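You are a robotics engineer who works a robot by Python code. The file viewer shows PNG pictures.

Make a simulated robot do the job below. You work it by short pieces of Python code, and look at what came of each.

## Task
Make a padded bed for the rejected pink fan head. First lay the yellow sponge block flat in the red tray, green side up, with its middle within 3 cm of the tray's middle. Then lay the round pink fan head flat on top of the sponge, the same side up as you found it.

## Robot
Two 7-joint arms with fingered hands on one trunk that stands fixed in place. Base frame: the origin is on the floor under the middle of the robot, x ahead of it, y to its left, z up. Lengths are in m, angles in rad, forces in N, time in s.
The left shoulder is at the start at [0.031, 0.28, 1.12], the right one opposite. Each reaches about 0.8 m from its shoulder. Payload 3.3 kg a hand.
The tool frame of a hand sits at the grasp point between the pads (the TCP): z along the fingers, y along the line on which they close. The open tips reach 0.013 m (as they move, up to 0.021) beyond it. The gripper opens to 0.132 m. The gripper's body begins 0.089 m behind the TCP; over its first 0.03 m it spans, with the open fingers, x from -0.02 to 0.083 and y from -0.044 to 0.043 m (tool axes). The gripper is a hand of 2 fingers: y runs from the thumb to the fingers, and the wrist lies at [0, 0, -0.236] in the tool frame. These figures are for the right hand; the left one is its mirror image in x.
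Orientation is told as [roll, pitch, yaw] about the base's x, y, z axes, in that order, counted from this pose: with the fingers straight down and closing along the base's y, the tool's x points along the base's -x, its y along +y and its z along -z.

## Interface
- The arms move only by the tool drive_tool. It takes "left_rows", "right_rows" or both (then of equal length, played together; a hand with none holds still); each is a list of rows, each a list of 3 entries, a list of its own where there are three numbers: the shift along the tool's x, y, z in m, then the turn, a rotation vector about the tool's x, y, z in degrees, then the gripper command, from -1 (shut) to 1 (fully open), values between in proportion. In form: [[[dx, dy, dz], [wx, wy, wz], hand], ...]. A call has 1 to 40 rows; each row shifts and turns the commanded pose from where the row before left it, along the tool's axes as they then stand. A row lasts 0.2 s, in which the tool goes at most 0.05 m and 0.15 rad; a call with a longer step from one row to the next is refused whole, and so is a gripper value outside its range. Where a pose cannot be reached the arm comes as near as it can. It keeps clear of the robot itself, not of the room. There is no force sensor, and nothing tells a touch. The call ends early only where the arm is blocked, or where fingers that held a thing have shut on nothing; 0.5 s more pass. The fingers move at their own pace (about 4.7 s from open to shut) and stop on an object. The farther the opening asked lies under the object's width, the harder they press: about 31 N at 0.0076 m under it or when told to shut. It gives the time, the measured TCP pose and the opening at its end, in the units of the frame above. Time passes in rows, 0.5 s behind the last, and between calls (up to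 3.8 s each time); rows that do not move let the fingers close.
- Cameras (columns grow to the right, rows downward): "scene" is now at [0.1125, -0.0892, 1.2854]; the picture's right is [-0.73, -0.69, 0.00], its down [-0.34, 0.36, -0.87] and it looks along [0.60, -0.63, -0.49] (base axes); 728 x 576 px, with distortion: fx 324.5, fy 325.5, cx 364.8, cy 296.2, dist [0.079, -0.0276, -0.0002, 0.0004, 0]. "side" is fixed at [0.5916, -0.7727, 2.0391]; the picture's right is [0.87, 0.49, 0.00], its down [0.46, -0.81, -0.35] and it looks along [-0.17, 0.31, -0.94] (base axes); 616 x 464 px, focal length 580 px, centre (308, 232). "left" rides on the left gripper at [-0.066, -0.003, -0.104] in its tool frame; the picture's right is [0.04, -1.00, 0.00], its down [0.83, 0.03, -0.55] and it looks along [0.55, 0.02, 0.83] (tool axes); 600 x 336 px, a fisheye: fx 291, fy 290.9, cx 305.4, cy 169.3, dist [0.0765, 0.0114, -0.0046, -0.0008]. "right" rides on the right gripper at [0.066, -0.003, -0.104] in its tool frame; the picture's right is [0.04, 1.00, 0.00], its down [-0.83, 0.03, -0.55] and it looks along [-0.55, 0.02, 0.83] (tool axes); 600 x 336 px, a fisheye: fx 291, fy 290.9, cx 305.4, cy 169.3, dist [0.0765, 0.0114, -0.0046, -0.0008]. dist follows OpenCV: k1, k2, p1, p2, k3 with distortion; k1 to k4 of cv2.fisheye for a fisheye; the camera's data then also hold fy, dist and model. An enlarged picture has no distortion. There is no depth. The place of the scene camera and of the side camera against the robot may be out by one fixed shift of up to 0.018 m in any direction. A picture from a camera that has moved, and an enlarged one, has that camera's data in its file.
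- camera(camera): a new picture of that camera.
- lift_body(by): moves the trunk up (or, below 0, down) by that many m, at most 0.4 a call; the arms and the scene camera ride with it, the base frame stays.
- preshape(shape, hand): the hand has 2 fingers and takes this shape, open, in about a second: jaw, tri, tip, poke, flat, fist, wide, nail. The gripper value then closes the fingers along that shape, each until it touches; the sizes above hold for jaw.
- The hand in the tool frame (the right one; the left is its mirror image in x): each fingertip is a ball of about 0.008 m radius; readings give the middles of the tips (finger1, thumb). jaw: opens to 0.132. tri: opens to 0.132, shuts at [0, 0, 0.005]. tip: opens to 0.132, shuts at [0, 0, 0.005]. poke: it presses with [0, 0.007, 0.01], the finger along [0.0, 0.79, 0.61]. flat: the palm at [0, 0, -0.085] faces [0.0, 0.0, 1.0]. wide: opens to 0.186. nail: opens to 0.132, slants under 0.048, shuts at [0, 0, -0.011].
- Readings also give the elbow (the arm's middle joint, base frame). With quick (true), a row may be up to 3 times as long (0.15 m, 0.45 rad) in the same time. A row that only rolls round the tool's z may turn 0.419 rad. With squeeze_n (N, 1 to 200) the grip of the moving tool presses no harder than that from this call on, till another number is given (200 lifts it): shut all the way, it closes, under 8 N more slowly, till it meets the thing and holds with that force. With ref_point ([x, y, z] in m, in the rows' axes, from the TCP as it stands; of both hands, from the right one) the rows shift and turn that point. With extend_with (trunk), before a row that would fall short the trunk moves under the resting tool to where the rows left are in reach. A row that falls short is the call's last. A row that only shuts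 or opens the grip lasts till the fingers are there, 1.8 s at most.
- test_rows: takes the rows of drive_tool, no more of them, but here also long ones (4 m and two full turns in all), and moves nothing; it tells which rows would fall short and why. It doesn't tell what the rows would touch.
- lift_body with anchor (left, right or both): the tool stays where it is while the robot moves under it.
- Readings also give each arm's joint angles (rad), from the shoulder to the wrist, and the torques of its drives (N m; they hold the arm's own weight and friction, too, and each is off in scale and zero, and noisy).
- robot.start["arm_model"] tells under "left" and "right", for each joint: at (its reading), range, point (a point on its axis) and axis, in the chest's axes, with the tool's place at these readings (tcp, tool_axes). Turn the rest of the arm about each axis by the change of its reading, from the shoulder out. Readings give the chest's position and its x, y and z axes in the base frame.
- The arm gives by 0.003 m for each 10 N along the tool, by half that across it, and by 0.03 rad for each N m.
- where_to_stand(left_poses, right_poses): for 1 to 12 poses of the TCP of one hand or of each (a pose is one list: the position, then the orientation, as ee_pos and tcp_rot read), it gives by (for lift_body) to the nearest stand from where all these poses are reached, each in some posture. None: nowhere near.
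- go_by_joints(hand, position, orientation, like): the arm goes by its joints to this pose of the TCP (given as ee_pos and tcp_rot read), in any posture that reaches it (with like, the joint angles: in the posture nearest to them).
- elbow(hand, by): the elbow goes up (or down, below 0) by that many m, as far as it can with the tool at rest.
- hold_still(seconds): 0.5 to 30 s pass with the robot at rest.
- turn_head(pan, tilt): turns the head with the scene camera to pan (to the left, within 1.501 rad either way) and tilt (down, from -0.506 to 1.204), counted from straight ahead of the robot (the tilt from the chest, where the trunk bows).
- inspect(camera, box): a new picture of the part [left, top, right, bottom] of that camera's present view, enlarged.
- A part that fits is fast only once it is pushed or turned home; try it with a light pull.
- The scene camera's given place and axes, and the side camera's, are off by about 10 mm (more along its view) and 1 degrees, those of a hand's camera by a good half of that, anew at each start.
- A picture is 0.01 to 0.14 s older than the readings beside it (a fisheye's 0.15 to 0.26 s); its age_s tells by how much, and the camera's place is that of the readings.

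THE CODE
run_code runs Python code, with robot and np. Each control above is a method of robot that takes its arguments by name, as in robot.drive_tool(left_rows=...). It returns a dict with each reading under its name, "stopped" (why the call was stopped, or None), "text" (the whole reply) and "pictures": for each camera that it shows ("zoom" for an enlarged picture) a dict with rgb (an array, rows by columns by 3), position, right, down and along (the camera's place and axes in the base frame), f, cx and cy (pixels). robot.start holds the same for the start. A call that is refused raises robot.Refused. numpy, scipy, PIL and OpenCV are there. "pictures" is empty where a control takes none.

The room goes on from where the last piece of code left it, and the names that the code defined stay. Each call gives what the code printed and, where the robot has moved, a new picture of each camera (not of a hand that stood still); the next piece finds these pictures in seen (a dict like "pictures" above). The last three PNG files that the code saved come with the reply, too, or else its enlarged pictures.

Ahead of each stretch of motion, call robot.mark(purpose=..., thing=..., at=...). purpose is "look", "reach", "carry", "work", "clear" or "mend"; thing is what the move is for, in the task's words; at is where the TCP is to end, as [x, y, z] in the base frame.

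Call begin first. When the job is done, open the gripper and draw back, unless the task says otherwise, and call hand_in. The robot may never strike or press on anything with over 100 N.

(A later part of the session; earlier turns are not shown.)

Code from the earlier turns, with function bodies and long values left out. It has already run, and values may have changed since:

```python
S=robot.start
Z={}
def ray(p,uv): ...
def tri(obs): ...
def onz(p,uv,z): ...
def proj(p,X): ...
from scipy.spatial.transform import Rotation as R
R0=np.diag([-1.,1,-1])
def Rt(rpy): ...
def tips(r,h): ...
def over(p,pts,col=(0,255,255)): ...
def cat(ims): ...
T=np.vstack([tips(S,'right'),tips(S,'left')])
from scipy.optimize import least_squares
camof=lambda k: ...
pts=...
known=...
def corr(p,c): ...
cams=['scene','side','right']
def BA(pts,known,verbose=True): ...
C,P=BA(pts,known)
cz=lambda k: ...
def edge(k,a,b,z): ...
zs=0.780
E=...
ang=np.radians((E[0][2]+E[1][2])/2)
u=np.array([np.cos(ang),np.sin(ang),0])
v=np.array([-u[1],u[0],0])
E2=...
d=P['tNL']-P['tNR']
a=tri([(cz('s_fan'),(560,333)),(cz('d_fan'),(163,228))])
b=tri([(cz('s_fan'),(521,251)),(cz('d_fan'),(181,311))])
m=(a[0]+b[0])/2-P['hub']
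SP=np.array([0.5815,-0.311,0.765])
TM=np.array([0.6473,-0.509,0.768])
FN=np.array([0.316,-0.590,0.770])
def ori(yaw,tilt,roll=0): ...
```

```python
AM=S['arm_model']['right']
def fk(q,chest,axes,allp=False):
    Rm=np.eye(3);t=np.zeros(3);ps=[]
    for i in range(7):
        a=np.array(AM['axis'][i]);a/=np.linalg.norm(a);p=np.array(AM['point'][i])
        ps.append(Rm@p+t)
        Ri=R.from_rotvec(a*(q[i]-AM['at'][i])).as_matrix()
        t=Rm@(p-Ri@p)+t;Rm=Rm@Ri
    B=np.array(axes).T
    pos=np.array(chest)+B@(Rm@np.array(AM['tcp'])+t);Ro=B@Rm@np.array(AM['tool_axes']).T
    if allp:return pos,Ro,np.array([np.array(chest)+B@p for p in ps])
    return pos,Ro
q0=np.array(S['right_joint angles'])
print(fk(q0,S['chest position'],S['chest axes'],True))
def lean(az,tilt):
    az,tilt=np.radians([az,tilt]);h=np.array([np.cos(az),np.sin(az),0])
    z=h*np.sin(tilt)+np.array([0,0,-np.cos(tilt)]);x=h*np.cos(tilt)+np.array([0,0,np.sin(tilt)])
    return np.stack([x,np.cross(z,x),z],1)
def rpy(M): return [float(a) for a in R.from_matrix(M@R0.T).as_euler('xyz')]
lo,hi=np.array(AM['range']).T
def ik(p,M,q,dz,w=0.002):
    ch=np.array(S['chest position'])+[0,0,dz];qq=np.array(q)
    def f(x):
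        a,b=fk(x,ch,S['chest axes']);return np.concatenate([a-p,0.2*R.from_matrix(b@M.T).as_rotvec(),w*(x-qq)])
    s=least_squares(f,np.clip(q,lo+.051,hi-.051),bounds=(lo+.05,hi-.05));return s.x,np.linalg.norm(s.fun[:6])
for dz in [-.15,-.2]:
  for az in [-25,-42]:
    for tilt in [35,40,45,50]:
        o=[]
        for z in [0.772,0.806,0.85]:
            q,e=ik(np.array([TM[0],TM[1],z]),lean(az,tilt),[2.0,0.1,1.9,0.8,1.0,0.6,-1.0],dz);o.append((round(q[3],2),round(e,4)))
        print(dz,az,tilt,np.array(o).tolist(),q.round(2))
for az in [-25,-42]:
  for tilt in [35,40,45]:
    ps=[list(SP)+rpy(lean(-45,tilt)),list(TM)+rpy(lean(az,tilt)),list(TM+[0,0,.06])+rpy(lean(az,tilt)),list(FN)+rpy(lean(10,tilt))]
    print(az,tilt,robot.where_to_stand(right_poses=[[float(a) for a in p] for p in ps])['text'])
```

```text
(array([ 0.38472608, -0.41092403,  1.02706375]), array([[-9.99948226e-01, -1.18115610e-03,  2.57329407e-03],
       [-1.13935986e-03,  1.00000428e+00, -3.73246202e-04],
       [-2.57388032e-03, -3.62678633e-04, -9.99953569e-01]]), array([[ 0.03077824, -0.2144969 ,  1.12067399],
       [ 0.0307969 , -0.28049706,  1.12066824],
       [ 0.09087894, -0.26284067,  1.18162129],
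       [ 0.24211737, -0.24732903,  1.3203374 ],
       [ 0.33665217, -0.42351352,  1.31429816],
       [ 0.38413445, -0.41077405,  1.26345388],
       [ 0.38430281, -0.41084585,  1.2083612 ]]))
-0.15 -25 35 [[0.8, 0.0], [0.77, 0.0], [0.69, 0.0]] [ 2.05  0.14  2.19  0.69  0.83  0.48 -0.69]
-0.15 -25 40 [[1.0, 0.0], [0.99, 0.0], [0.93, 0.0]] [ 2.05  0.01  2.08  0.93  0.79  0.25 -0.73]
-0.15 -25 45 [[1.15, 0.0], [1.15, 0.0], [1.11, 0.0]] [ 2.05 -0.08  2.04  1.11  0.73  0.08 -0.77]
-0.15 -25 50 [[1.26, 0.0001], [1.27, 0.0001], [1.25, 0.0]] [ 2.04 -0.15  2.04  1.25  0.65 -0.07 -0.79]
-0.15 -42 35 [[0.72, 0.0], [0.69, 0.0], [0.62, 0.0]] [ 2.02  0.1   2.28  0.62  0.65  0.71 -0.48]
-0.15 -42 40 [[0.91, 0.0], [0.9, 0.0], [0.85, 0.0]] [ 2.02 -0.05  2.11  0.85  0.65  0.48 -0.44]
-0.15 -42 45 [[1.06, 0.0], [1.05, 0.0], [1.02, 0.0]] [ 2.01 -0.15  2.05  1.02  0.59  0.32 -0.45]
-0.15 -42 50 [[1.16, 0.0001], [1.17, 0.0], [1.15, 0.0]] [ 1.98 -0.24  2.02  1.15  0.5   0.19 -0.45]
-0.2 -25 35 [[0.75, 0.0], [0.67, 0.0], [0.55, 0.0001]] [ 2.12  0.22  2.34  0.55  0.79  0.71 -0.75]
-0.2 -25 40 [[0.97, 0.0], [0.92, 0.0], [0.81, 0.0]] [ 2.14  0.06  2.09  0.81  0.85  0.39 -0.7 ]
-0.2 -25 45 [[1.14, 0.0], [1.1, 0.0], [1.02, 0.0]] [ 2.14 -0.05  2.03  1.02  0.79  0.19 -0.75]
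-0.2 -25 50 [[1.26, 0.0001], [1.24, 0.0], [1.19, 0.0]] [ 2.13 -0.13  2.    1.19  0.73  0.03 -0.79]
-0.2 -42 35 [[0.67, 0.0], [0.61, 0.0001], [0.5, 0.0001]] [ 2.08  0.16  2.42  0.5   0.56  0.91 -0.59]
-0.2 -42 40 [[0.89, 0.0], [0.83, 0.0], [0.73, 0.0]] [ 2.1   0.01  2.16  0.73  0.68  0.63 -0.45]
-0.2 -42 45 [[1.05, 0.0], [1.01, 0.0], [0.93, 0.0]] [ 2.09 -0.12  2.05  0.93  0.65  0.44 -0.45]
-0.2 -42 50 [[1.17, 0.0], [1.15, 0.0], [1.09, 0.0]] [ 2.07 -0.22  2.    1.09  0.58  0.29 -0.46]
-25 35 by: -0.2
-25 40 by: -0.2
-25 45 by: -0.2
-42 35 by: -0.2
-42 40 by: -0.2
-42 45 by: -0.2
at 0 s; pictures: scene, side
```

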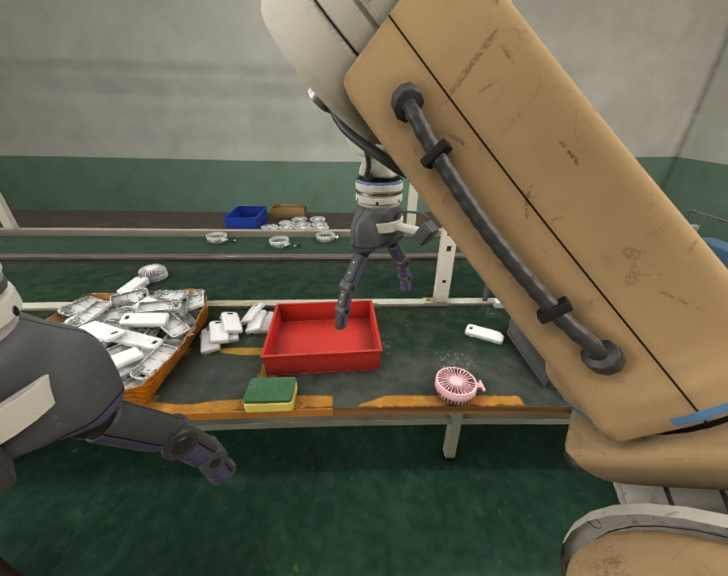

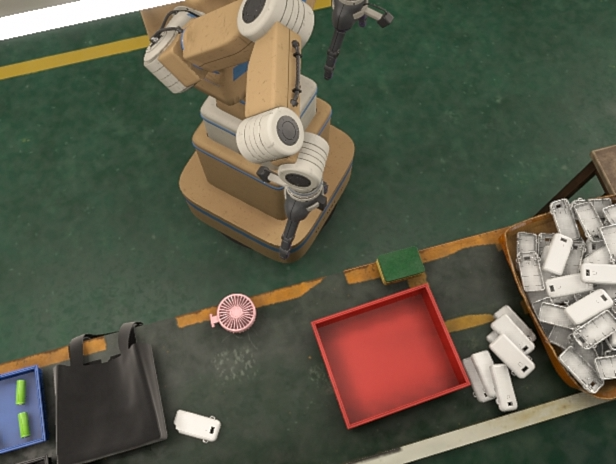

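```python
from scipy.spatial.transform import Slerp
def seg(p0,M0,p1,M1,n):
    sl=Slerp([0,1],R.from_matrix([M0,M1]))
    return [(p0+(p1-p0)*t,sl(t).as_matrix()) for t in np.linspace(0,1,n+1)[1:]]
TL=37
def sim(wps,q,dz):
    for (n0,p0,M0),(n1,p1,M1) in zip(wps[:-1],wps[1:]):
        em=0;dm=0;mg=9
        for p,M in seg(p0,M0,p1,M1,10):
            q2,e=ik(p,M,q,dz);em=max(em,e);dm=max(dm,abs(q2-q).max());q=q2;mg=min(mg,(q-lo).min(),(hi-q).min())
        el=fk(q,np.array(S['chest position'])+[0,0,dz],S['chest axes'],True)[2][3]
        print(n1,q.round(2),'err',round(em,4),'dq',round(dm,2),'margin',round(mg,2),'elbow',el.round(2))
dz=-.16
for faz in [10,-95]:
    Ms=lean(-45,TL);Mt=lean(-42,TL);Mf=lean(faz,TL);Mg=lean(-15 if faz>0 else -42,TL)
    wps=[('s',np.array(S['right_ee_pos'])+[0,0,dz],Rt(S['right_tcp_rot'])),('pre',SP-.09*Ms[:,2],Ms),('g',SP,Ms),('up',SP+[0,0,.09],Ms),('over',TM+[0,0,.09],Mt),('dn',TM,Mt),('back',TM+[-.03,.03,.09],Mt),('pref',FN-.1*Mf[:,2],Mf),('f',FN,Mf),('up',FN+[0,0,.09],Mf),('over',TM+[0,0,.09],Mg),('dn',TM+[0,0,.035],Mg)]
    sim(wps,q0,dz);print()
```

```text
pre [ 2.01 -0.35  2.03  0.43  1.42  0.91  0.65] err 0.0509 dq 0.67 margin 0.05 elbow [ 0.3  -0.2   1.05]
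g [ 1.72 -0.35  1.32  0.4   1.42  0.23  0.74] err 0.0479 dq 0.09 margin 0.05 elbow [ 0.31 -0.21  1.  ]
up [ 1.98 -0.35  1.67  0.53  1.42  0.52  0.52] err 0.0338 dq 0.05 margin 0.05 elbow [ 0.3  -0.21  1.06]
over [ 1.96  0.17  2.01  0.34  0.97  0.65 -0.11] err 0.0227 dq 0.36 margin 0.05 elbow [ 0.3  -0.35  1.04]
dn [1.76 0.02 1.69 0.56 0.96 0.24 0.02] err 0.0 dq 0.06 margin 0.31 elbow [ 0.32 -0.31  1.  ]
back [ 1.93 -0.17  1.56  0.86  1.16  0.19 -0.07] err 0.0 dq 0.05 margin 0.24 elbow [ 0.31 -0.26  1.05]
pref [ 2.73  0.52  1.45  1.82  1.42  0.43 -2.53] err 0.0 dq 0.35 margin 0.05 elbow [ 0.13 -0.45  1.17]
f [ 2.5   0.58  1.76  1.84  1.27  0.19 -2.56] err 0.0 dq 0.03 margin 0.06 elbow [ 0.18 -0.46  1.13]
up [ 2.67  0.44  1.63  1.77  1.35  0.38 -2.36] err 0.0 dq 0.02 margin 0.12 elbow [ 0.16 -0.43  1.18]
over [ 2.16  0.2   2.39  0.82  0.7   0.49 -1.09] err 0.0 dq 0.24 margin 0.16 elbow [ 0.28 -0.36  1.09]
dn [ 2.08  0.17  2.39  0.91  0.66  0.34 -1.11] err 0.0 dq 0.02 margin 0.17 elbow [ 0.29 -0.35  1.07]

pre [ 2.01 -0.35  2.03  0.43  1.42  0.91  0.65] err 0.0509 dq 0.67 margin 0.05 elbow [ 0.3  -0.2   1.05]
g [ 1.72 -0.35  1.32  0.4   1.42  0.23  0.74] err 0.0479 dq 0.09 margin 0.05 elbow [ 0.31 -0.21  1.  ]
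up [ 1.98 -0.35  1.67  0.53  1.42  0.52  0.52] err 0.0338 dq 0.05 margin 0.05 elbow [ 0.3  -0.21  1.06]
over [ 1.96  0.17  2.01  0.34  0.97  0.65 -0.11] err 0.0227 dq 0.36 margin 0.05 elbow [ 0.3  -0.35  1.04]
dn [1.76 0.02 1.69 0.56 0.96 0.24 0.02] err 0.0 dq 0.06 margin 0.31 elbow [ 0.32 -0.31  1.  ]
back [ 1.93 -0.17  1.56  0.86  1.16  0.19 -0.07] err 0.0 dq 0.05 margin 0.24 elbow [ 0.31 -0.26  1.05]
pref [ 1.77 -0.35  1.11  1.9   1.42  0.35 -0.04] err 0.0262 dq 0.28 margin 0.05 elbow [ 0.31 -0.2   1.02]
f [ 1.48 -0.28  1.12  1.96  1.36  0.03 -0.  ] err 0.0197 dq 0.04 margin 0.05 elbow [ 0.32 -0.22  0.93]
up [ 1.72 -0.25  1.04  1.89  1.41  0.24 -0.1 ] err 0.0 dq 0.03 margin 0.05 elbow [ 0.32 -0.23  1.  ]
over [ 1.97  0.14  2.01  0.39  0.95  0.63 -0.13] err 0.0002 dq 0.55 margin 0.05 elbow [ 0.3  -0.35  1.05]
dn [ 1.86  0.04  1.82  0.56  0.95  0.37 -0.08] err 0.0 dq 0.03 margin 0.36 elbow [ 0.31 -0.32  1.02]
at 0 s; pictures: none, as the robot has not moved
```

```python
rng=np.random.default_rng(0)
def allik(p,M,dz,n=40):
    out=[]
    for i in range(n):
        q,e=ik(p,M,lo+.06+(hi-lo-.12)*rng.random(7),dz,w=0.0003)
        if e<5e-4:
            el=fk(q,np.array(S['chest position'])+[0,0,dz],S['chest axes'],True)[2][3]
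            out.append(np.concatenate([q,el]))
    out.sort(key=lambda r:r[2]);return np.array(out)
np.set_printoptions(linewidth=160,suppress=True)
for n,p,M in [('sp',SP,lean(-45,37)),('tray',TM,lean(-42,37)),('fan10',FN,lean(10,37)),('fan-95',FN,lean(-95,37))]:
    print(n);print(allik(p,M,-.16,30).round(2))
```

```text
sp
[[ 1.97  0.2  -2.07  1.17 -1.41 -0.16 -1.42  0.31 -0.31  1.05]
 [ 1.97  0.2  -2.06  1.17 -1.42 -0.16 -1.42  0.31 -0.31  1.05]
 [ 1.97  0.2  -2.06  1.17 -1.42 -0.16 -1.42  0.31 -0.31  1.05]
 [ 1.97  0.2  -2.06  1.17 -1.42 -0.16 -1.42  0.31 -0.31  1.05]
 [ 1.02  0.23 -0.57  1.46  0.07 -1.96  2.58  0.28 -0.33  0.82]
 [ 1.02  0.23 -0.56  1.46  0.06 -1.96  2.58  0.28 -0.33  0.82]
 [ 1.02  0.23 -0.56  1.46  0.06 -1.96  2.59  0.28 -0.33  0.82]
 [ 1.02  0.22 -0.55  1.46  0.04 -1.96  2.6   0.28 -0.33  0.82]
 [ 1.01  0.21 -0.5   1.46 -0.06 -1.96  2.66  0.28 -0.33  0.82]
 [ 1.01  0.21 -0.5   1.46 -0.06 -1.96  2.66  0.28 -0.33  0.82]
 [ 1.01  0.2  -0.5   1.46 -0.07 -1.96  2.67  0.28 -0.33  0.81]
 [ 1.01  0.2  -0.5   1.46 -0.07 -1.96  2.67  0.28 -0.33  0.81]]
tray
[[ 1.9   0.34 -2.52  0.59 -0.93  0.27 -1.96  0.31 -0.36  1.02]
 [ 1.9   0.34 -2.52  0.59 -0.93  0.27 -1.96  0.31 -0.36  1.02]
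 [ 1.74  0.23 -2.19  0.11 -1.09  0.19 -2.37  0.32 -0.32  0.98]
 [ 1.66  0.44 -1.13  0.34 -1.09 -0.73 -2.84  0.3  -0.38  0.98]
 [ 1.58  0.48 -0.89  0.44 -1.05 -0.92 -2.95  0.3  -0.4   0.97]
 [ 1.35  0.48 -0.39  0.69 -0.81 -1.3   2.95  0.29 -0.41  0.92]
 [ 1.35  0.48 -0.39  0.69 -0.81 -1.3   2.95  0.29 -0.41  0.92]
 [ 1.35  0.48 -0.38  0.7  -0.8  -1.31  2.93  0.29 -0.41  0.91]
 [ 1.27  0.45 -0.27  0.79 -0.63 -1.39  2.74  0.29 -0.4   0.9 ]
 [ 1.18  0.32 -0.2   0.88  0.33 -1.46  1.85  0.29 -0.37  0.87]
 [ 1.17  0.33 -0.2   0.89  0.26 -1.46  1.92  0.29 -0.37  0.87]
 [ 1.17  0.34 -0.2   0.89  0.25 -1.46  1.92  0.29 -0.37  0.87]
 [ 1.17  0.35 -0.2   0.91  0.14 -1.47  2.02  0.29 -0.38  0.87]
 [ 1.18  0.39 -0.19  0.91 -0.15 -1.47  2.28  0.29 -0.39  0.87]
 [ 1.21  0.28 -0.19  0.83  0.53 -1.42  1.65  0.3  -0.36  0.87]
 [ 1.35  0.14  0.04  0.57  0.96 -1.15  1.15  0.32 -0.32  0.91]
 [ 1.41  0.11  0.16  0.5   1.02 -1.03  1.04  0.32 -0.32  0.93]
 [ 1.49  0.08  0.37  0.39  1.07 -0.83  0.91  0.32 -0.32  0.95]
 [ 1.58  0.09  0.61  0.28  1.1  -0.59  0.79  0.32 -0.32  0.97]
 [ 1.64  0.11  0.76  0.18  1.11 -0.44  0.75  0.32 -0.33  0.99]
 [ 1.71  0.13  1.33  0.23  1.11  0.04  0.4   0.31 -0.35  0.99]
 [ 1.71  0.14  1.34  0.21  1.11  0.05  0.4   0.31 -0.35  0.99]
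 [ 1.73  0.21  1.51  0.08  1.09  0.23  0.37  0.31 -0.37  0.99]
 [ 1.88 -0.01  2.11  0.78  0.65  0.42 -0.37  0.32 -0.3   1.02]
 [ 1.93  0.    2.29  0.84  0.48  0.47 -0.55  0.31 -0.3   1.03]
 [ 1.98  0.03  2.47  0.89  0.29  0.51 -0.73  0.31 -0.31  1.04]]
fan10
[[ 1.93  1.94 -1.48  1.83 -1.34  0.16  2.91 -0.04 -0.56  0.94]
 [ 1.66  1.96 -1.34  1.86 -1.19  0.22  2.95 -0.05 -0.56  0.96]
 [ 1.64  1.96 -1.33  1.86 -1.18  0.22  2.95 -0.05 -0.56  0.97]
 [ 1.64  1.96 -1.33  1.86 -1.18  0.22  2.95 -0.05 -0.56  0.97]
 [ 1.64  1.96 -1.33  1.86 -1.18  0.22  2.95 -0.05 -0.56  0.97]
 [ 1.64  1.96 -1.33  1.86 -1.18  0.22  2.95 -0.05 -0.56  0.97]
 [-0.38  2.52 -1.27  1.89  0.95  0.29 -2.65  0.13 -0.47  1.16]
 [ 0.15  2.36 -1.11  1.93  0.24  0.4  -2.88  0.02 -0.5   1.15]
 [ 0.19  2.35 -1.1   1.93  0.19  0.4  -2.89  0.02 -0.51  1.15]
 [ 0.33  2.3  -1.07  1.94  0.01  0.41 -2.95 -0.   -0.51  1.13]
 [ 0.33  2.3  -1.07  1.94  0.01  0.41 -2.95 -0.   -0.51  1.13]
 [ 0.33  2.3  -1.07  1.94  0.01  0.41 -2.95 -0.   -0.51  1.13]
 [ 0.33  2.3  -1.07  1.94  0.01  0.41 -2.95 -0.   -0.51  1.13]
 [ 0.33  2.3  -1.07  1.94  0.01  0.41 -2.95 -0.   -0.51  1.13]
 [-1.07  1.21  1.59  1.82 -1.42  0.13  2.89 -0.04 -0.56  0.93]
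 [-1.09  1.21  1.6   1.82 -1.4   0.14  2.9  -0.04 -0.56  0.93]
 [ 2.39  0.57  1.71  1.82  1.42  0.13 -2.52  0.2  -0.46  1.12]
 [ 2.68  0.61  1.84  1.88  1.05  0.26 -2.62  0.15 -0.47  1.15]]
fan-95
[[-0.53  2.52  0.1   1.98 -1.2   0.08 -0.66  0.18 -0.45  1.14]
 [-0.53  2.52  0.1   1.98 -1.2   0.08 -0.66  0.18 -0.45  1.14]
 [-0.54  2.44  0.19  1.97 -1.3   0.05 -0.68  0.18 -0.46  1.13]
 [ 1.44 -0.26  1.06  1.95  1.42  0.01  0.01  0.32 -0.23  0.92]
 [ 1.44 -0.26  1.06  1.95  1.42  0.01  0.01  0.32 -0.23  0.92]
 [ 1.56 -0.31  1.24  1.97  1.24  0.07 -0.02  0.32 -0.22  0.95]
 [ 1.71 -0.35  1.45  2.    1.02  0.12 -0.07  0.31 -0.21  0.99]
 [ 1.72 -0.35  1.45  2.    1.02  0.12 -0.07  0.31 -0.21  0.99]
 [ 2.44 -0.03  2.52  2.04 -0.18  0.23 -0.39  0.25 -0.29  1.16]
 [ 2.44 -0.03  2.52  2.04 -0.18  0.23 -0.39  0.25 -0.29  1.16]]
at 0 s; pictures: none, as the robot has not moved
```

```python
def best(p,M,dz):
    b=None
    for s in ([2.0,0,2.4,1.2,.3,.5,-.5],[2.0,.3,1.9,1.0,1.0,.5,-2.0],[2.2,.6,2.2,1.0,1.2,.5,-2.8],[2.2,.6,2.2,1.0,1.2,.5,2.8],[2.0,-.3,2.5,1.3,0,.7,0]):
        q,e=ik(p,M,np.array(s),dz,w=0.0005)
        if b is None or e<b[1]-1e-4:b=(q,e)
    return b
for dz in [-.1,-.16,-.22]:
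    for az,tl in [(-45,30),(-45,37),(-35,37),(45,30),(45,37),(45,45)]:
        q,e=best(SP,lean(az,tl),dz);q2,e2=best(SP+[0,0,.08],lean(az,tl),dz)
        print(dz,az,tl,q.round(2),round(e,4),q2.round(2),round(e2,4))
```

```text
-0.1 -45 30 [ 2.01 -0.35  2.52  1.14  0.44  0.58 -0.33] 0.0253 [ 2.18 -0.35  2.52  1.15  0.52  0.71 -0.34] 0.0222
-0.1 -45 37 [ 1.98 -0.35  2.52  1.1   0.38  0.58 -0.34] 0.0449 [ 2.16 -0.35  2.52  1.12  0.47  0.71 -0.35] 0.0423
-0.1 -35 37 [ 2.06 -0.35  2.52  1.33  0.44  0.29 -0.58] 0.0426 [ 2.24 -0.35  2.52  1.33  0.51  0.45 -0.6 ] 0.0403
-0.1 45 30 [ 1.95  0.05  2.41  1.04  1.14  0.2  -1.88] 0.0 [ 2.12  0.07  2.42  1.03  1.2   0.36 -1.8 ] 0.0
-0.1 45 37 [ 1.95  0.09  2.44  1.13  1.16  0.08 -1.99] 0.0 [ 2.14  0.09  2.43  1.15  1.2   0.23 -1.93] 0.0
-0.1 45 45 [ 1.94  0.16  2.48  1.18  1.2  -0.04 -2.11] 0.0 [ 2.14  0.15  2.47  1.24  1.22  0.11 -2.06] 0.0
-0.16 -45 30 [ 2.14 -0.35  2.52  1.15  0.5   0.67 -0.34] 0.0236 [ 1.99 -0.35  1.71  0.64  1.42  0.46  0.41] 0.0132
-0.16 -45 37 [ 2.12 -0.35  2.52  1.12  0.45  0.68 -0.35] 0.0436 [ 1.95 -0.35  1.64  0.51  1.42  0.5   0.54] 0.0278
-0.16 -35 37 [ 2.2  -0.35  2.52  1.34  0.49  0.41 -0.6 ] 0.0414 [ 2.35 -0.35  2.52  1.29  0.55  0.59 -0.58] 0.0348
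-0.16 45 30 [ 2.08  0.06  2.42  1.05  1.18  0.32 -1.83] 0.0 [ 2.21  0.12  2.46  0.91  1.27  0.51 -1.68] 0.0
-0.16 45 37 [ 2.1   0.09  2.43  1.16  1.19  0.19 -1.95] 0.0 [ 2.24  0.12  2.44  1.08  1.25  0.36 -1.82] 0.0
-0.16 45 45 [ 2.09  0.15  2.47  1.24  1.21  0.07 -2.08] 0.0 [ 2.26  0.16  2.46  1.2   1.25  0.22 -1.96] 0.0
-0.22 -45 30 [ 1.94 -0.35  1.66  0.62  1.42  0.42  0.44] 0.016 [ 2.14 -0.35  1.82  0.68  1.42  0.57  0.35] 0.002
-0.22 -45 37 [ 1.9  -0.35  1.58  0.49  1.42  0.45  0.58] 0.0302 [ 2.1  -0.35  1.77  0.57  1.42  0.61  0.44] 0.0176
-0.22 -35 37 [ 2.32 -0.35  2.52  1.3   0.54  0.55 -0.59] 0.037 [ 2.44 -0.35  2.52  1.22  0.58  0.73 -0.56] 0.0259
-0.22 45 30 [ 2.19  0.09  2.44  0.96  1.24  0.45 -1.73] 0.0 [ 2.23  0.2   2.52  0.63  1.42  0.66 -1.42] 0.0031
-0.22 45 37 [ 2.21  0.11  2.44  1.11  1.23  0.31 -1.86] 0.0 [ 2.31  0.18  2.5   0.9   1.32  0.52 -1.65] 0.0
-0.22 45 45 [ 2.22  0.15  2.46  1.22  1.24  0.18 -2.  ] 0.0 [ 2.35  0.18  2.47  1.09  1.3   0.35 -1.82] 0.0
at 0 s; pictures: none, as the robot has not moved
```

```python
robot.mark(purpose='reach',thing='yellow sponge block',at=[0.5815,-0.311,0.770])
r=robot.lift_body(by=-0.15);print(r['text'])
def cur(r): return np.array(r['right_ee_pos']),Rt(r['right_tcp_rot'])
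def gv(w): return float(np.clip(2*w/0.132-1,-1,1))
def mkrows(p,M,poses,g):
    rows=[];g=np.broadcast_to(g,(len(poses),))
    for (p1,M1),gg in zip(poses,g):
        d=M.T@(p1-p);w=R.from_matrix(M.T@M1).as_rotvec()
        assert np.linalg.norm(d)<=.05 and np.linalg.norm(w)<=.15,(d,w)
        rows.append([d.tolist(),np.degrees(w).tolist(),float(gg)]);p,M=p1,M1
    return rows
def prof(n,a=3,b=3):
    s=np.ones(n)
    for i in range(a): s[i]=(i+1)/(a+1)
    for i in range(b): s[n-1-i]=min(s[n-1-i],(i+1)/(b+1))
    return np.cumsum(s)/s.sum()
p,M=cur(r)
Ms=lean(45,TL);SPG=np.array([0.5815,-0.311,0.770]);pre=SPG-0.085*Ms[:,2]
ax=np.array([np.cos(np.radians(-45)),np.sin(np.radians(-45)),0])
def Mof(t): return R.from_rotvec(ax*np.radians(TL)*t**1.5).as_matrix()@R.from_euler('z',225*t,degrees=True).as_matrix()@R0
print(abs(Mof(1)-Ms).max())
poses=[(p+(pre-p)*np.array([t,t,t**3]),Mof(t)) for t in prof(31,2,2)]
rows=mkrows(p,M,poses,gv(0.082))
print(robot.test_rows(right_rows=rows)['text'])
print(min((pp+MM@np.array([0,s*.055,.013]))[2] for pp,MM in poses for s in (1,-1)))
```

```text
t: 2.4
left_ee_pos: [0.2785, -0.0486, 0.9056]
left_tcp_rot: [0.003, 0.003, 0.0]
left_gripper_width: 0.1318
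left_shape: jaw
left_fingertips: [[0.0003, 0.0739, 0.0043], [-0.0002, -0.0745, 0.0049]]
left_joint angles: [2.883, -0.278, -1.918, 1.525, -0.716, 1.121, -1.012]
left_joint torques: [8.26, 5.96, 2.42, -4.42, -0.02, -0.18, -0.08]
left_elbow: [0.1676, 0.1731, 1.2128]
right_ee_pos: [0.3881, -0.4126, 0.872]
right_tcp_rot: [0.001, 0.001, 0.0]
right_gripper_width: 0.1319
right_shape: jaw
right_fingertips: [[-0.0001, 0.074, 0.0049], [-0.0004, -0.0742, 0.0051]]
right_joint angles: [2.478, -0.25, 1.819, 1.67, 1.464, 0.726, 1.775]
right_joint torques: [11.51, -1.43, -4.64, -3.3, 0.12, -0.03, -0.02]
right_elbow: [0.2658, -0.2342, 1.1611]
trunk travel left (down, up): [-0.252, 0.509]
chest position: [0.0326, -0.0016, 0.9694]
chest axes: [[0.9892, 0.0002, -0.1468], [0.0, 1.0, 0.0014], [0.1468, -0.0014, 0.9892]]
head pan, tilt: [-0.815, 0.51]
1.1102230246251565e-16
every row is in reach
right fingertips at the last pose, as now bent (base frame): [[0.599, -0.396, 0.837], [0.494, -0.292, 0.836]]
0.8248291127345669
at 2 s; pictures: scene, right, left, side
```

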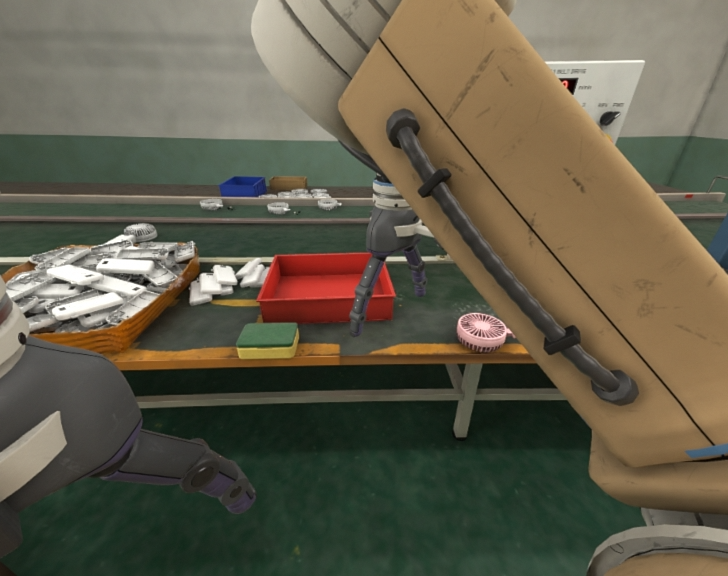

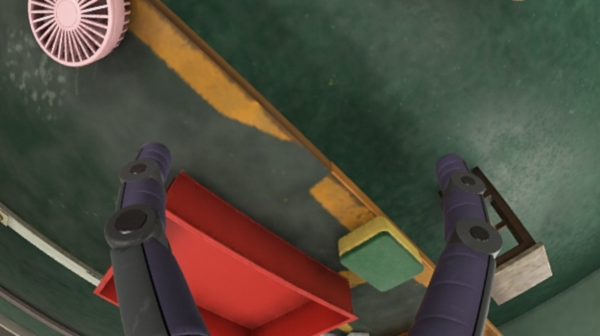

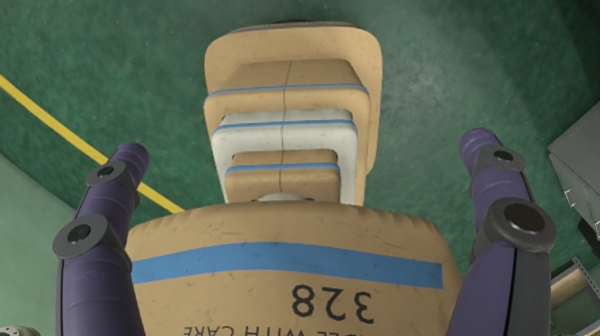

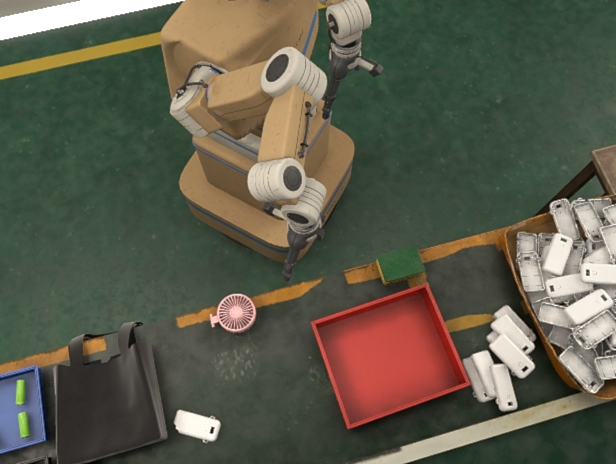

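```python
r1=r
Z['r1_sp']=robot.inspect(camera='right',box=[300,195,440,335])['pictures']['zoom']
Z['r1_fan']=robot.inspect(camera='right',box=[20,0,150,90])['pictures']['zoom']
Z['r1_tr']=robot.inspect(camera='right',box=[80,150,290,335])['pictures']['zoom']
PP=np.array(list(P.values())+[[0.5815,-0.311,0.780]])
for k,f in zip(['r1_sp','r1_fan','r1_tr'],'abc'):
    over(cz(k),PP).save(f+'.png');print(k,{n:uv.round(0).tolist() for n,uv in zip(list(P)+['sp'],proj(cz(k),PP)) if 0<uv.min() and uv.max()<600})
```

```text
r1_sp {'tNL': [237.0, 480.0], 'tbNL': [194.0, 319.0], 'sp': [329.0, 270.0]}
r1_fan {'hub': [265.0, 208.0]}
r1_tr {'tNR': [295.0, 166.0], 'tFR': [81.0, 410.0], 'tFL': [497.0, 559.0], 'tbNR': [357.0, 91.0], 'tiFL': [507.0, 465.0], 'dot': [242.0, 128.0], 'dot2': [593.0, 154.0]}
at 2 s; pictures: a.png, b.png, c.png
```

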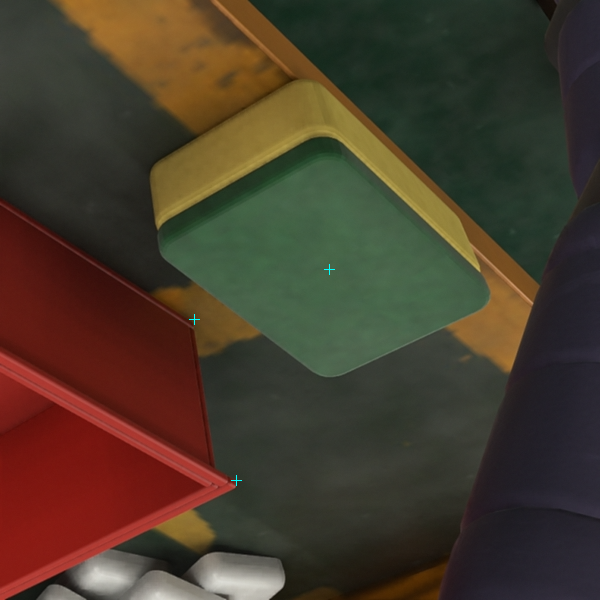

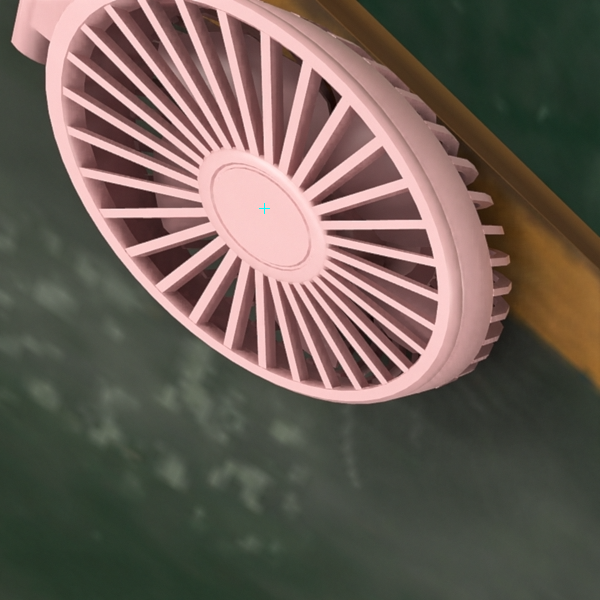

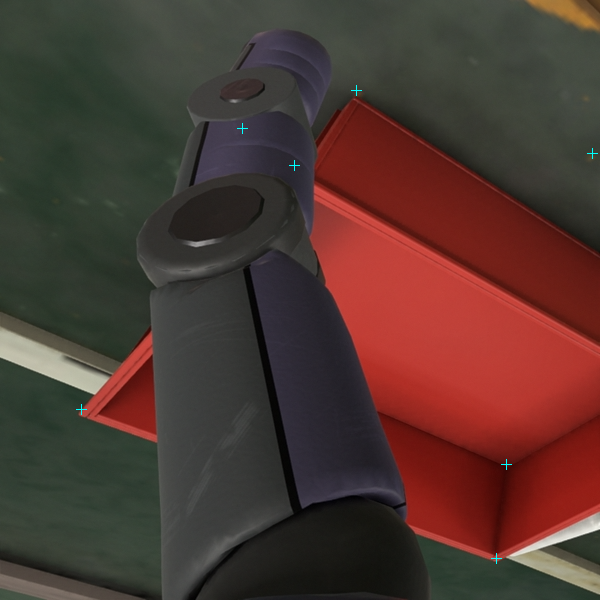

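```python
pts['tNL'].append(('r1_sp',(236,486)));pts['tbNL'].append(('r1_sp',(195,326)));pts['hub'].append(('r1_fan',(261,217)))
pts['tFR'].append(('r1_tr',(79,413)));pts['tFL'].append(('r1_tr',(496,560)));pts['tbNR'].append(('r1_tr',(357,96)));pts['tiFL'].append(('r1_tr',(504,466)))
C,P=BA(pts,known)
sp=tri([(cz('s_sp'),(372,275)),(cz('d_sp'),(298,225)),(cz('r_sp'),(283,330))]);print(sp)
SPG=np.array([sp[0][0]+.0005,sp[0][1],sp[0][2]-0.011]);pre=SPG-0.085*Ms[:,2]
poses=[(p+(pre-p)*np.array([t,t,t**3]),Mof(t)) for t in prof(31,2,2)]
rows=mkrows(p,M,poses,gv(0.082))
assert np.linalg.norm(SPG-[0.5815,-0.311,0.770])<0.008
r=robot.drive_tool(right_rows=rows);print(r['text']);print(pre,rpy(Ms))
```

```text
cost 11.652476047511838 max 1.6435923171925106
scene [ 0.0026  0.0116 -0.0008 -0.0003 -0.0014 -0.0001]
side [ 0.0012 -0.0017  0.0109  0.0048  0.0059  0.001 ]
right [ 0.0002 -0.0037 -0.0087 -0.0115  0.0035 -0.    ]
tNL [ 0.6513 -0.3337  0.8113] [0.0014 0.0012 0.0014]
tNR [ 0.4723 -0.5321  0.8114] [0.0013 0.0012 0.0015]
tFR [ 0.642  -0.6835  0.8117] [0.0019 0.0017 0.0015]
tFL [ 0.8201 -0.4853  0.812 ] [0.0022 0.0017 0.0015]
tbNR [ 0.4778 -0.531   0.754 ] [0.0015 0.0013 0.0018]
tbNL [ 0.6515 -0.3393  0.7539] [0.0017 0.0013 0.0016]
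tiFL [ 0.8138 -0.4882  0.7549] [0.0037 0.002  0.0025]
hub [ 0.3176 -0.5884  0.7878] [0.0012 0.0013 0.0015]
dot [ 0.5021 -0.5897  0.7531] [0.0015 0.0014 0.0017]
dot2 [ 0.5103 -0.4251  0.7535] [0.0015 0.0013 0.0018]
(array([ 0.5805, -0.312 ,  0.7841]), [0.0008, 0.0007, 0.0013])
t: 9.7
left_ee_pos: [0.2787, -0.0476, 0.906]
left_tcp_rot: [0.003, 0.004, 0.0]
left_gripper_width: 0.1318
left_shape: jaw
left_fingertips: [[0.0003, 0.0739, 0.0043], [-0.0002, -0.0745, 0.0049]]
left_joint angles: [2.88, -0.276, -1.916, 1.527, -0.717, 1.117, -1.011]
left_joint torques: [8.32, 5.78, 2.66, -4.27, -0.03, -0.07, -0.11]
left_elbow: [0.1676, 0.1731, 1.2128]
right_ee_pos: [0.5422, -0.3463, 0.8449]
right_tcp_rot: [-0.005, 0.646, -2.36]
right_gripper_width: 0.0806
right_shape: jaw
right_fingertips: [[0.0, 0.0491, 0.0049], [-0.0001, -0.0502, 0.005]]
right_joint angles: [2.452, 0.098, 2.302, 1.435, 1.307, 0.3, -2.091]
right_joint torques: [13.79, -3.82, -2.99, -4.11, 0.62, -0.45, 0.04]
right_elbow: [0.2771, -0.3282, 1.1467]
right joints allow a turn about the tool's z of: [5.236, -0.873]
trunk travel left (down, up): [-0.252, 0.509]
chest position: [0.0329, -0.0019, 0.9696]
chest axes: [[0.9891, 0.0003, -0.147], [0.0, 1.0, 0.0018], [0.147, -0.0018, 0.9891]]
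head pan, tilt: [-0.815, 0.51]
[ 0.54482846 -0.34817154  0.84098402] [2.220446049250313e-16, 0.6457718232379022, -2.356194490192345]
at 10 s; pictures: scene, right, side
```

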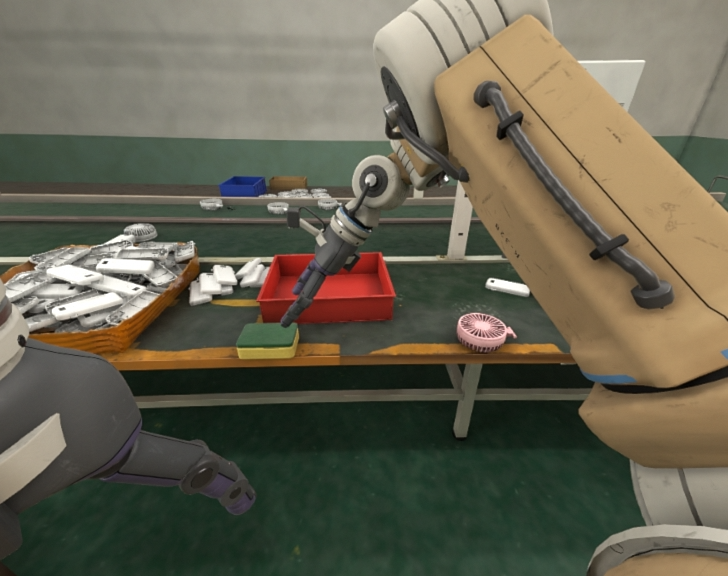

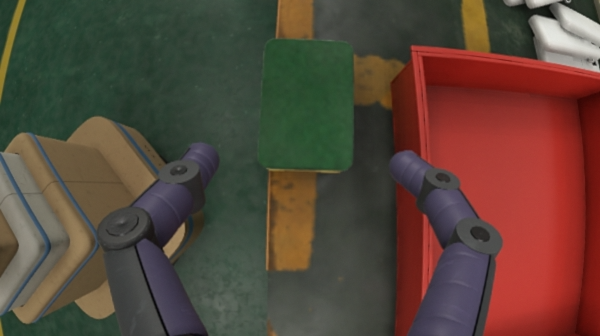

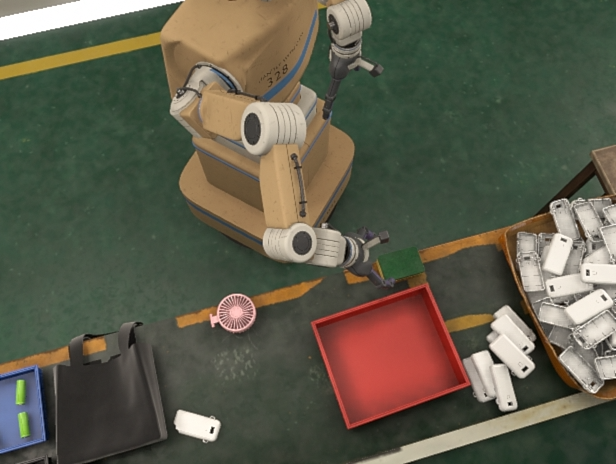

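```python
r2=r
c=robot.camera(camera='right');print(c.keys());print(c['text'])
Z['r2']=c['pictures']['right'];print(Z['r2']['position'],seen['right']['position'],r['pictures'].get('right',{}).get('position'))
p,M=cur(r);print(p+M@[.066,-.003,-.104])
Z['r2_sp']=robot.inspect(camera='right',box=[240,20,440,190])['pictures']['zoom']
Z['s2_sp']=robot.inspect(camera='scene',box=[225,255,365,370])['pictures']['zoom']
Z['d2_sp']=robot.inspect(camera='side',box=[330,220,450,310])['pictures']['zoom']
p0,M0=cur(S)
for n,a,b in [('mid',(229,262),(479,233.5)),('dist',(192,404),(468,181))]:
    X=tri([(cz('s_rh'),a),(cz('r0'),b)]);print(n,X,M0.T@(X[0]-p0))
u=np.array([1,1,0])/2**.5;v=np.array([-1,1,0])/2**.5
spc=np.array([0.581,-0.312,0.784])
PP=np.array(list(P.values())+[spc+a*.0475*u+b*.032*v for a in(1,0,-1) for b in (1,0,-1)]+list(tips(r,'right')))
for k,f in zip(['r2_sp','s2_sp','d2_sp'],'abc'):
    over(cz(k),PP).save(f+'.png');print(k,{n:uv.round(0).tolist() for n,uv in zip(list(P),proj(cz(k),PP)) if 0<uv.min() and uv.max()<700})
```

```text
dict_keys(['stopped', 'text', 'taken', 'pictures'])
taken
[ 0.5342 -0.3515  0.9671] [ 0.5342 -0.3515  0.9671] None
[ 0.53341544 -0.35152403  0.96768657]
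mid (array([ 0.3797, -0.3531,  1.0718]), [0.0007, 0.0007]) [ 0.00896638  0.05898228 -0.04839106]
dist (array([ 0.3805, -0.3416,  1.0401]), [0.0006, 0.0006]) [ 0.00815768  0.07048386 -0.01669185]
r2_sp {'tNL': [503.0, 125.0], 'tbNL': [433.0, 242.0]}
s2_sp {'tNL': [167.0, 230.0], 'tFL': [261.0, 1.0], 'tbNL': [203.0, 349.0], 'tiFL': [287.0, 106.0], 'dot2': [603.0, 402.0]}
d2_sp {'tNL': [500.0, 328.0], 'tbNL': [469.0, 375.0], 'dot2': [96.0, 387.0]}
at 10 s; pictures: a.png, b.png, c.png
```

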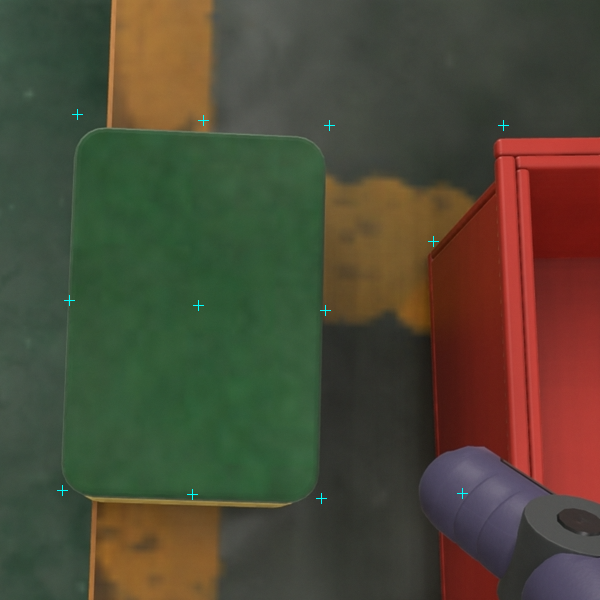

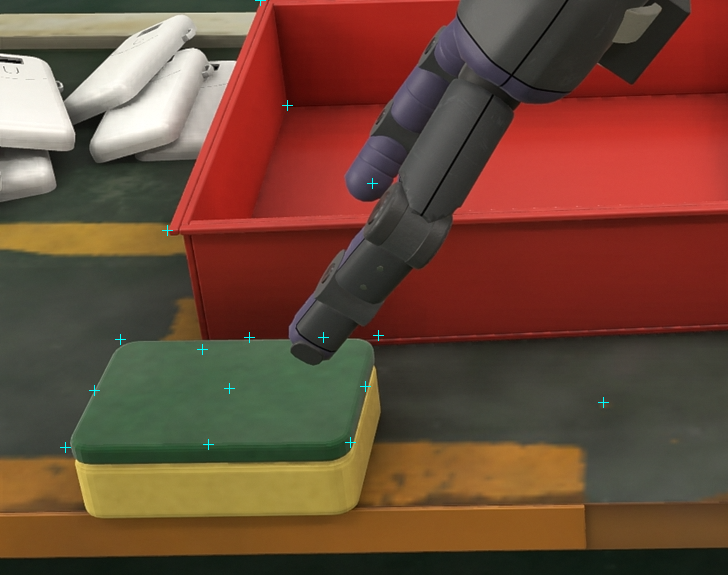

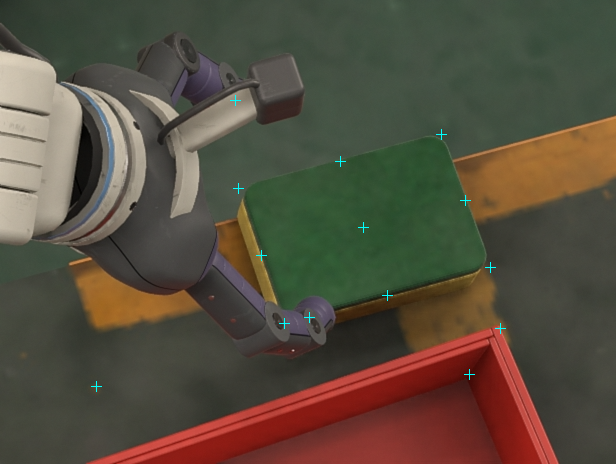

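```python
pts['tNL']+= [('r2_sp',(496,140)),('s2_sp',(168,234)),('d2_sp',(499,329))]
pts['tbNL']+=[('r2_sp',(429,257))]
T2=tips(r2,'right')
known+=[('s2_sp',(369,179),T2[0]),('s2_sp',(315,337),T2[1]),('d2_sp',(313,316),T2[0])]
C,P=BA(pts,known)
Z['r2_f']=robot.inspect(camera='right',box=[375,135,525,285])['pictures']['zoom']
sp=tri([(cz('s_sp'),(372,275)),(cz('d_sp'),(298,225)),(cz('r_sp'),(283,330)),(cz('r2_sp'),(196,313))]);print(sp)
zs=sp[0][2]
E=[edge('r2_sp',(75,160),(62,465),zs),edge('r2_sp',(326,170),(319,470),zs),edge('r2_sp',(105,128),(298,136),zs),edge('r2_sp',(95,496),(285,501),zs)]
print([e[2] for e in E]);print('v',[((e[0]+e[1])/2)@v for e in E[:2]],'u',[((e[0]+e[1])/2)@u for e in E[2:]])
e=edge('r2_sp',(496,145),(511,460),P['tNL'][2]);print('rim',[(x@u,x@v) for x in e[:2]],e[2])
```

```text
cost 17.700748111411112 max 1.675797315334411
scene [ 0.002   0.0105 -0.0008 -0.0032  0.0013 -0.0009]
side [0.0047 0.     0.0113 0.0065 0.0023 0.0033]
right [ 0.0004 -0.0048 -0.0088 -0.0092  0.0022  0.0006]
tNL [ 0.6499 -0.3341  0.8099] [0.0006 0.0006 0.001 ]
tNR [ 0.4707 -0.5326  0.8103] [0.0008 0.0008 0.0012]
tFR [ 0.6403 -0.6841  0.8104] [0.0013 0.0011 0.0012]
tFL [ 0.8183 -0.486   0.8106] [0.0014 0.0011 0.0012]
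tbNR [ 0.476  -0.5313  0.7533] [0.001  0.0009 0.0016]
tbNL [ 0.6492 -0.3401  0.7532] [0.0008 0.0006 0.0013]
tiFL [ 0.8113 -0.4887  0.7537] [0.0032 0.0015 0.0023]
hub [ 0.3159 -0.5887  0.7872] [0.0007 0.0009 0.0013]
dot [ 0.5001 -0.5901  0.7523] [0.001  0.001  0.0015]
dot2 [ 0.5085 -0.4255  0.7528] [0.0011 0.0008 0.0016]
(array([ 0.5795, -0.3123,  0.7829]), [0.001, 0.0005, 0.0018, 0.0012])
[np.float64(-135.2341475804444), np.float64(-135.11322789186156), np.float64(-44.98298444648945), np.float64(-44.73151073992722)]
v [np.float64(-0.5989077609475104), np.float64(-0.6629732450721602)] u [np.float64(0.23699898776074538), np.float64(0.14329568426647496)]
rim [(np.float64(0.22236951338303418), np.float64(-0.695601376539903)), (np.float64(0.15243834070141055), np.float64(-0.6995596911203247))] -131.7603435480944
at 10 s; pictures: 061_zoom.png
```

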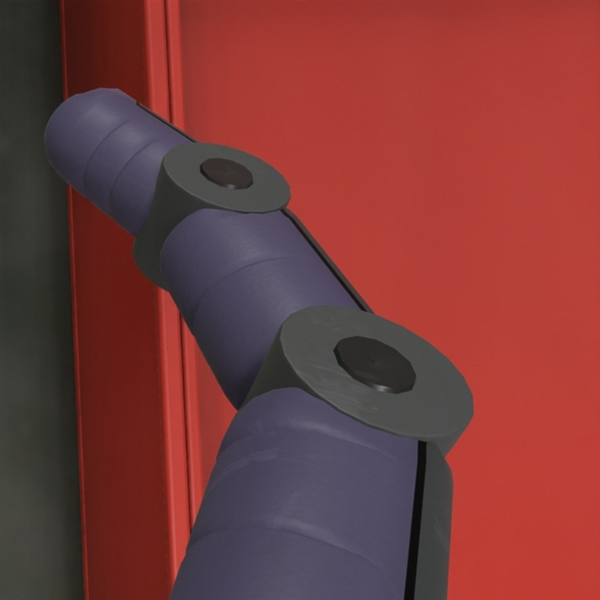

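```python
p,M=cur(r2)
def ontool(k,uv,x):
    o,d=ray(cz(k),uv);o=M.T@(o-p);d=M.T@d;return o+d*(x-o[0])/d[0]
for n,uv in [('mid c',(376,366)),('mid out',(473,405)),('mid in',(280,333)),('dist c',(227,175)),('dist out',(290,192)),('dist in',(162,160))]:
    print(n,ontool('r2_f',uv,0.009).round(4))
spc=0.1897*u-0.6309*v
# finger model: (y,z,radius)
F=[(0.0595,-0.048,0.009),(0.0595,-0.015,0.008),(0.0495,0.005,0.009)]
def clear(p,M):
    out=[]
    for (y0,z0,r0),(y1,z1,r1_) in zip(F[:-1],F[1:]):
      for t in np.linspace(0,1,8):
        for x in(-.009,0,.009):
            X=p+M@[x,y0+(y1-y0)*t,z0+(z1-z0)*t];rr=r0+(r1_-r0)*t
            vr=-0.6956+(X@u-0.2224)*0.0566
            out.append(min(np.hypot(X@v-vv,X[2]-zz) for vv,zz in [(vr,.810),(vr,.807)]+[(vr-.003,z) for z in np.linspace(.753,.807,19)])-rr)
    return min(out)
for az,ro,off in [(45,0,0),(45,0,.003),(42,3,.003),(43,4,.003),(45,5,.003),(41,4,.003),(42,5,.003)]:
    Mg=R.from_rotvec(-u*np.radians(ro)).as_matrix()@lean(az,TL);g=spc+off*v+[0,0,.773]
    print(az,ro,off,[round(clear(g-s*Mg[:,2],Mg),4) for s in (0,.015,.03,.045,.06)],[(g+Mg@[0,s*.04,.005])[2].round(4) for s in(1,-1)])
```

```text
mid c [ 0.009   0.0607 -0.0468]
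mid out [ 0.009   0.0676 -0.0515]
mid in [ 0.009   0.0528 -0.0425]
dist c [ 0.009   0.0594 -0.0137]
dist out [ 0.009   0.0662 -0.0171]
dist in [ 0.009   0.0517 -0.0107]
45 0 0 [np.float64(-0.0007), np.float64(-0.0003), np.float64(0.0006), np.float64(0.003), np.float64(0.0089)] [np.float64(0.769), np.float64(0.769)]
45 0 0.003 [np.float64(0.0023), np.float64(0.0027), np.float64(0.0036), np.float64(0.0057), np.float64(0.0116)] [np.float64(0.769), np.float64(0.769)]
42 3 0.003 [np.float64(0.0048), np.float64(0.0052), np.float64(0.0073), np.float64(0.0113), np.float64(0.0173)] [np.float64(0.7711), np.float64(0.7669)]
43 4 0.003 [np.float64(0.0049), np.float64(0.0054), np.float64(0.0076), np.float64(0.0115), np.float64(0.0175)] [np.float64(0.7718), np.float64(0.7662)]
45 5 0.003 [np.float64(0.0049), np.float64(0.0055), np.float64(0.0069), np.float64(0.0112), np.float64(0.0171)] [np.float64(0.7725), np.float64(0.7655)]
41 4 0.003 [np.float64(0.0055), np.float64(0.006), np.float64(0.0087), np.float64(0.0131), np.float64(0.0191)] [np.float64(0.7718), np.float64(0.7662)]
42 5 0.003 [np.float64(0.0057), np.float64(0.0063), np.float64(0.009), np.float64(0.0133), np.float64(0.0194)] [np.float64(0.7725), np.float64(0.7656)]
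at 10 s; pictures: none, as the robot has not moved
```

```python
print(robot.test_rows(right_rows=[[[0,0,0],[0,0,0],gv(.082)]])['text']);print(T2.round(4))
Mg=R.from_rotvec(-u*np.radians(4)).as_matrix()@lean(43,TL);G=spc+0.003*v+[0,0,.773]
mid=G-0.04*Mg[:,2]
rows=mkrows(p,M,seg(p,M,mid,Mg,3)+seg(mid,Mg,G,Mg,4),gv(.082))
print(robot.test_rows(right_rows=rows)['text']);print((G+np.array(r2['right_fingertips'])@Mg.T).round(4))
TMc=np.mean([P[n] for n in ['tNL','tNR','tFR','tFL']],0);print(TMc)
def Rz(a): return R.from_euler('z',a,degrees=True).as_matrix()
for a in (-87,-65):
    Mt=Rz(a)@Mg;Pt=np.array([TMc[0],TMc[1],.776])
    ps=seg(p,M,G,Mg,3)+seg(G,Mg,G+[0,0,.09],Mg,3)+seg(G+[0,0,.09],Mg,Pt+[0,0,.085],Mt,14)+seg(Pt+[0,0,.085],Mt,Pt,Mt,4)
    print(a,robot.test_rows(right_rows=mkrows(p,M,ps,0))['text'])
```

```text
every row is in reach
right fingertips at the last pose, as now bent (base frame): [[0.58, -0.38, 0.84], [0.51, -0.31, 0.84]]
[[ 0.579  -0.379   0.8408]
 [ 0.5088 -0.3087  0.841 ]]
every row is in reach
right fingertips at the last pose, as now bent (base frame): [[0.616, -0.345, 0.772], [0.548, -0.273, 0.764]]
[[ 0.6139 -0.3439  0.7725]
 [ 0.5463 -0.2714  0.7655]]
[ 0.64479589 -0.50918983  0.81029612]
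-87 every row is in reach
right fingertips at the last pose, as now bent (base frame): [[0.615, -0.548, 0.776], [0.684, -0.476, 0.769]]
-65 every row is in reach
right fingertips at the last pose, as now bent (base frame): [[0.632, -0.557, 0.776], [0.668, -0.465, 0.769]]
at 10 s; pictures: scene, side
```

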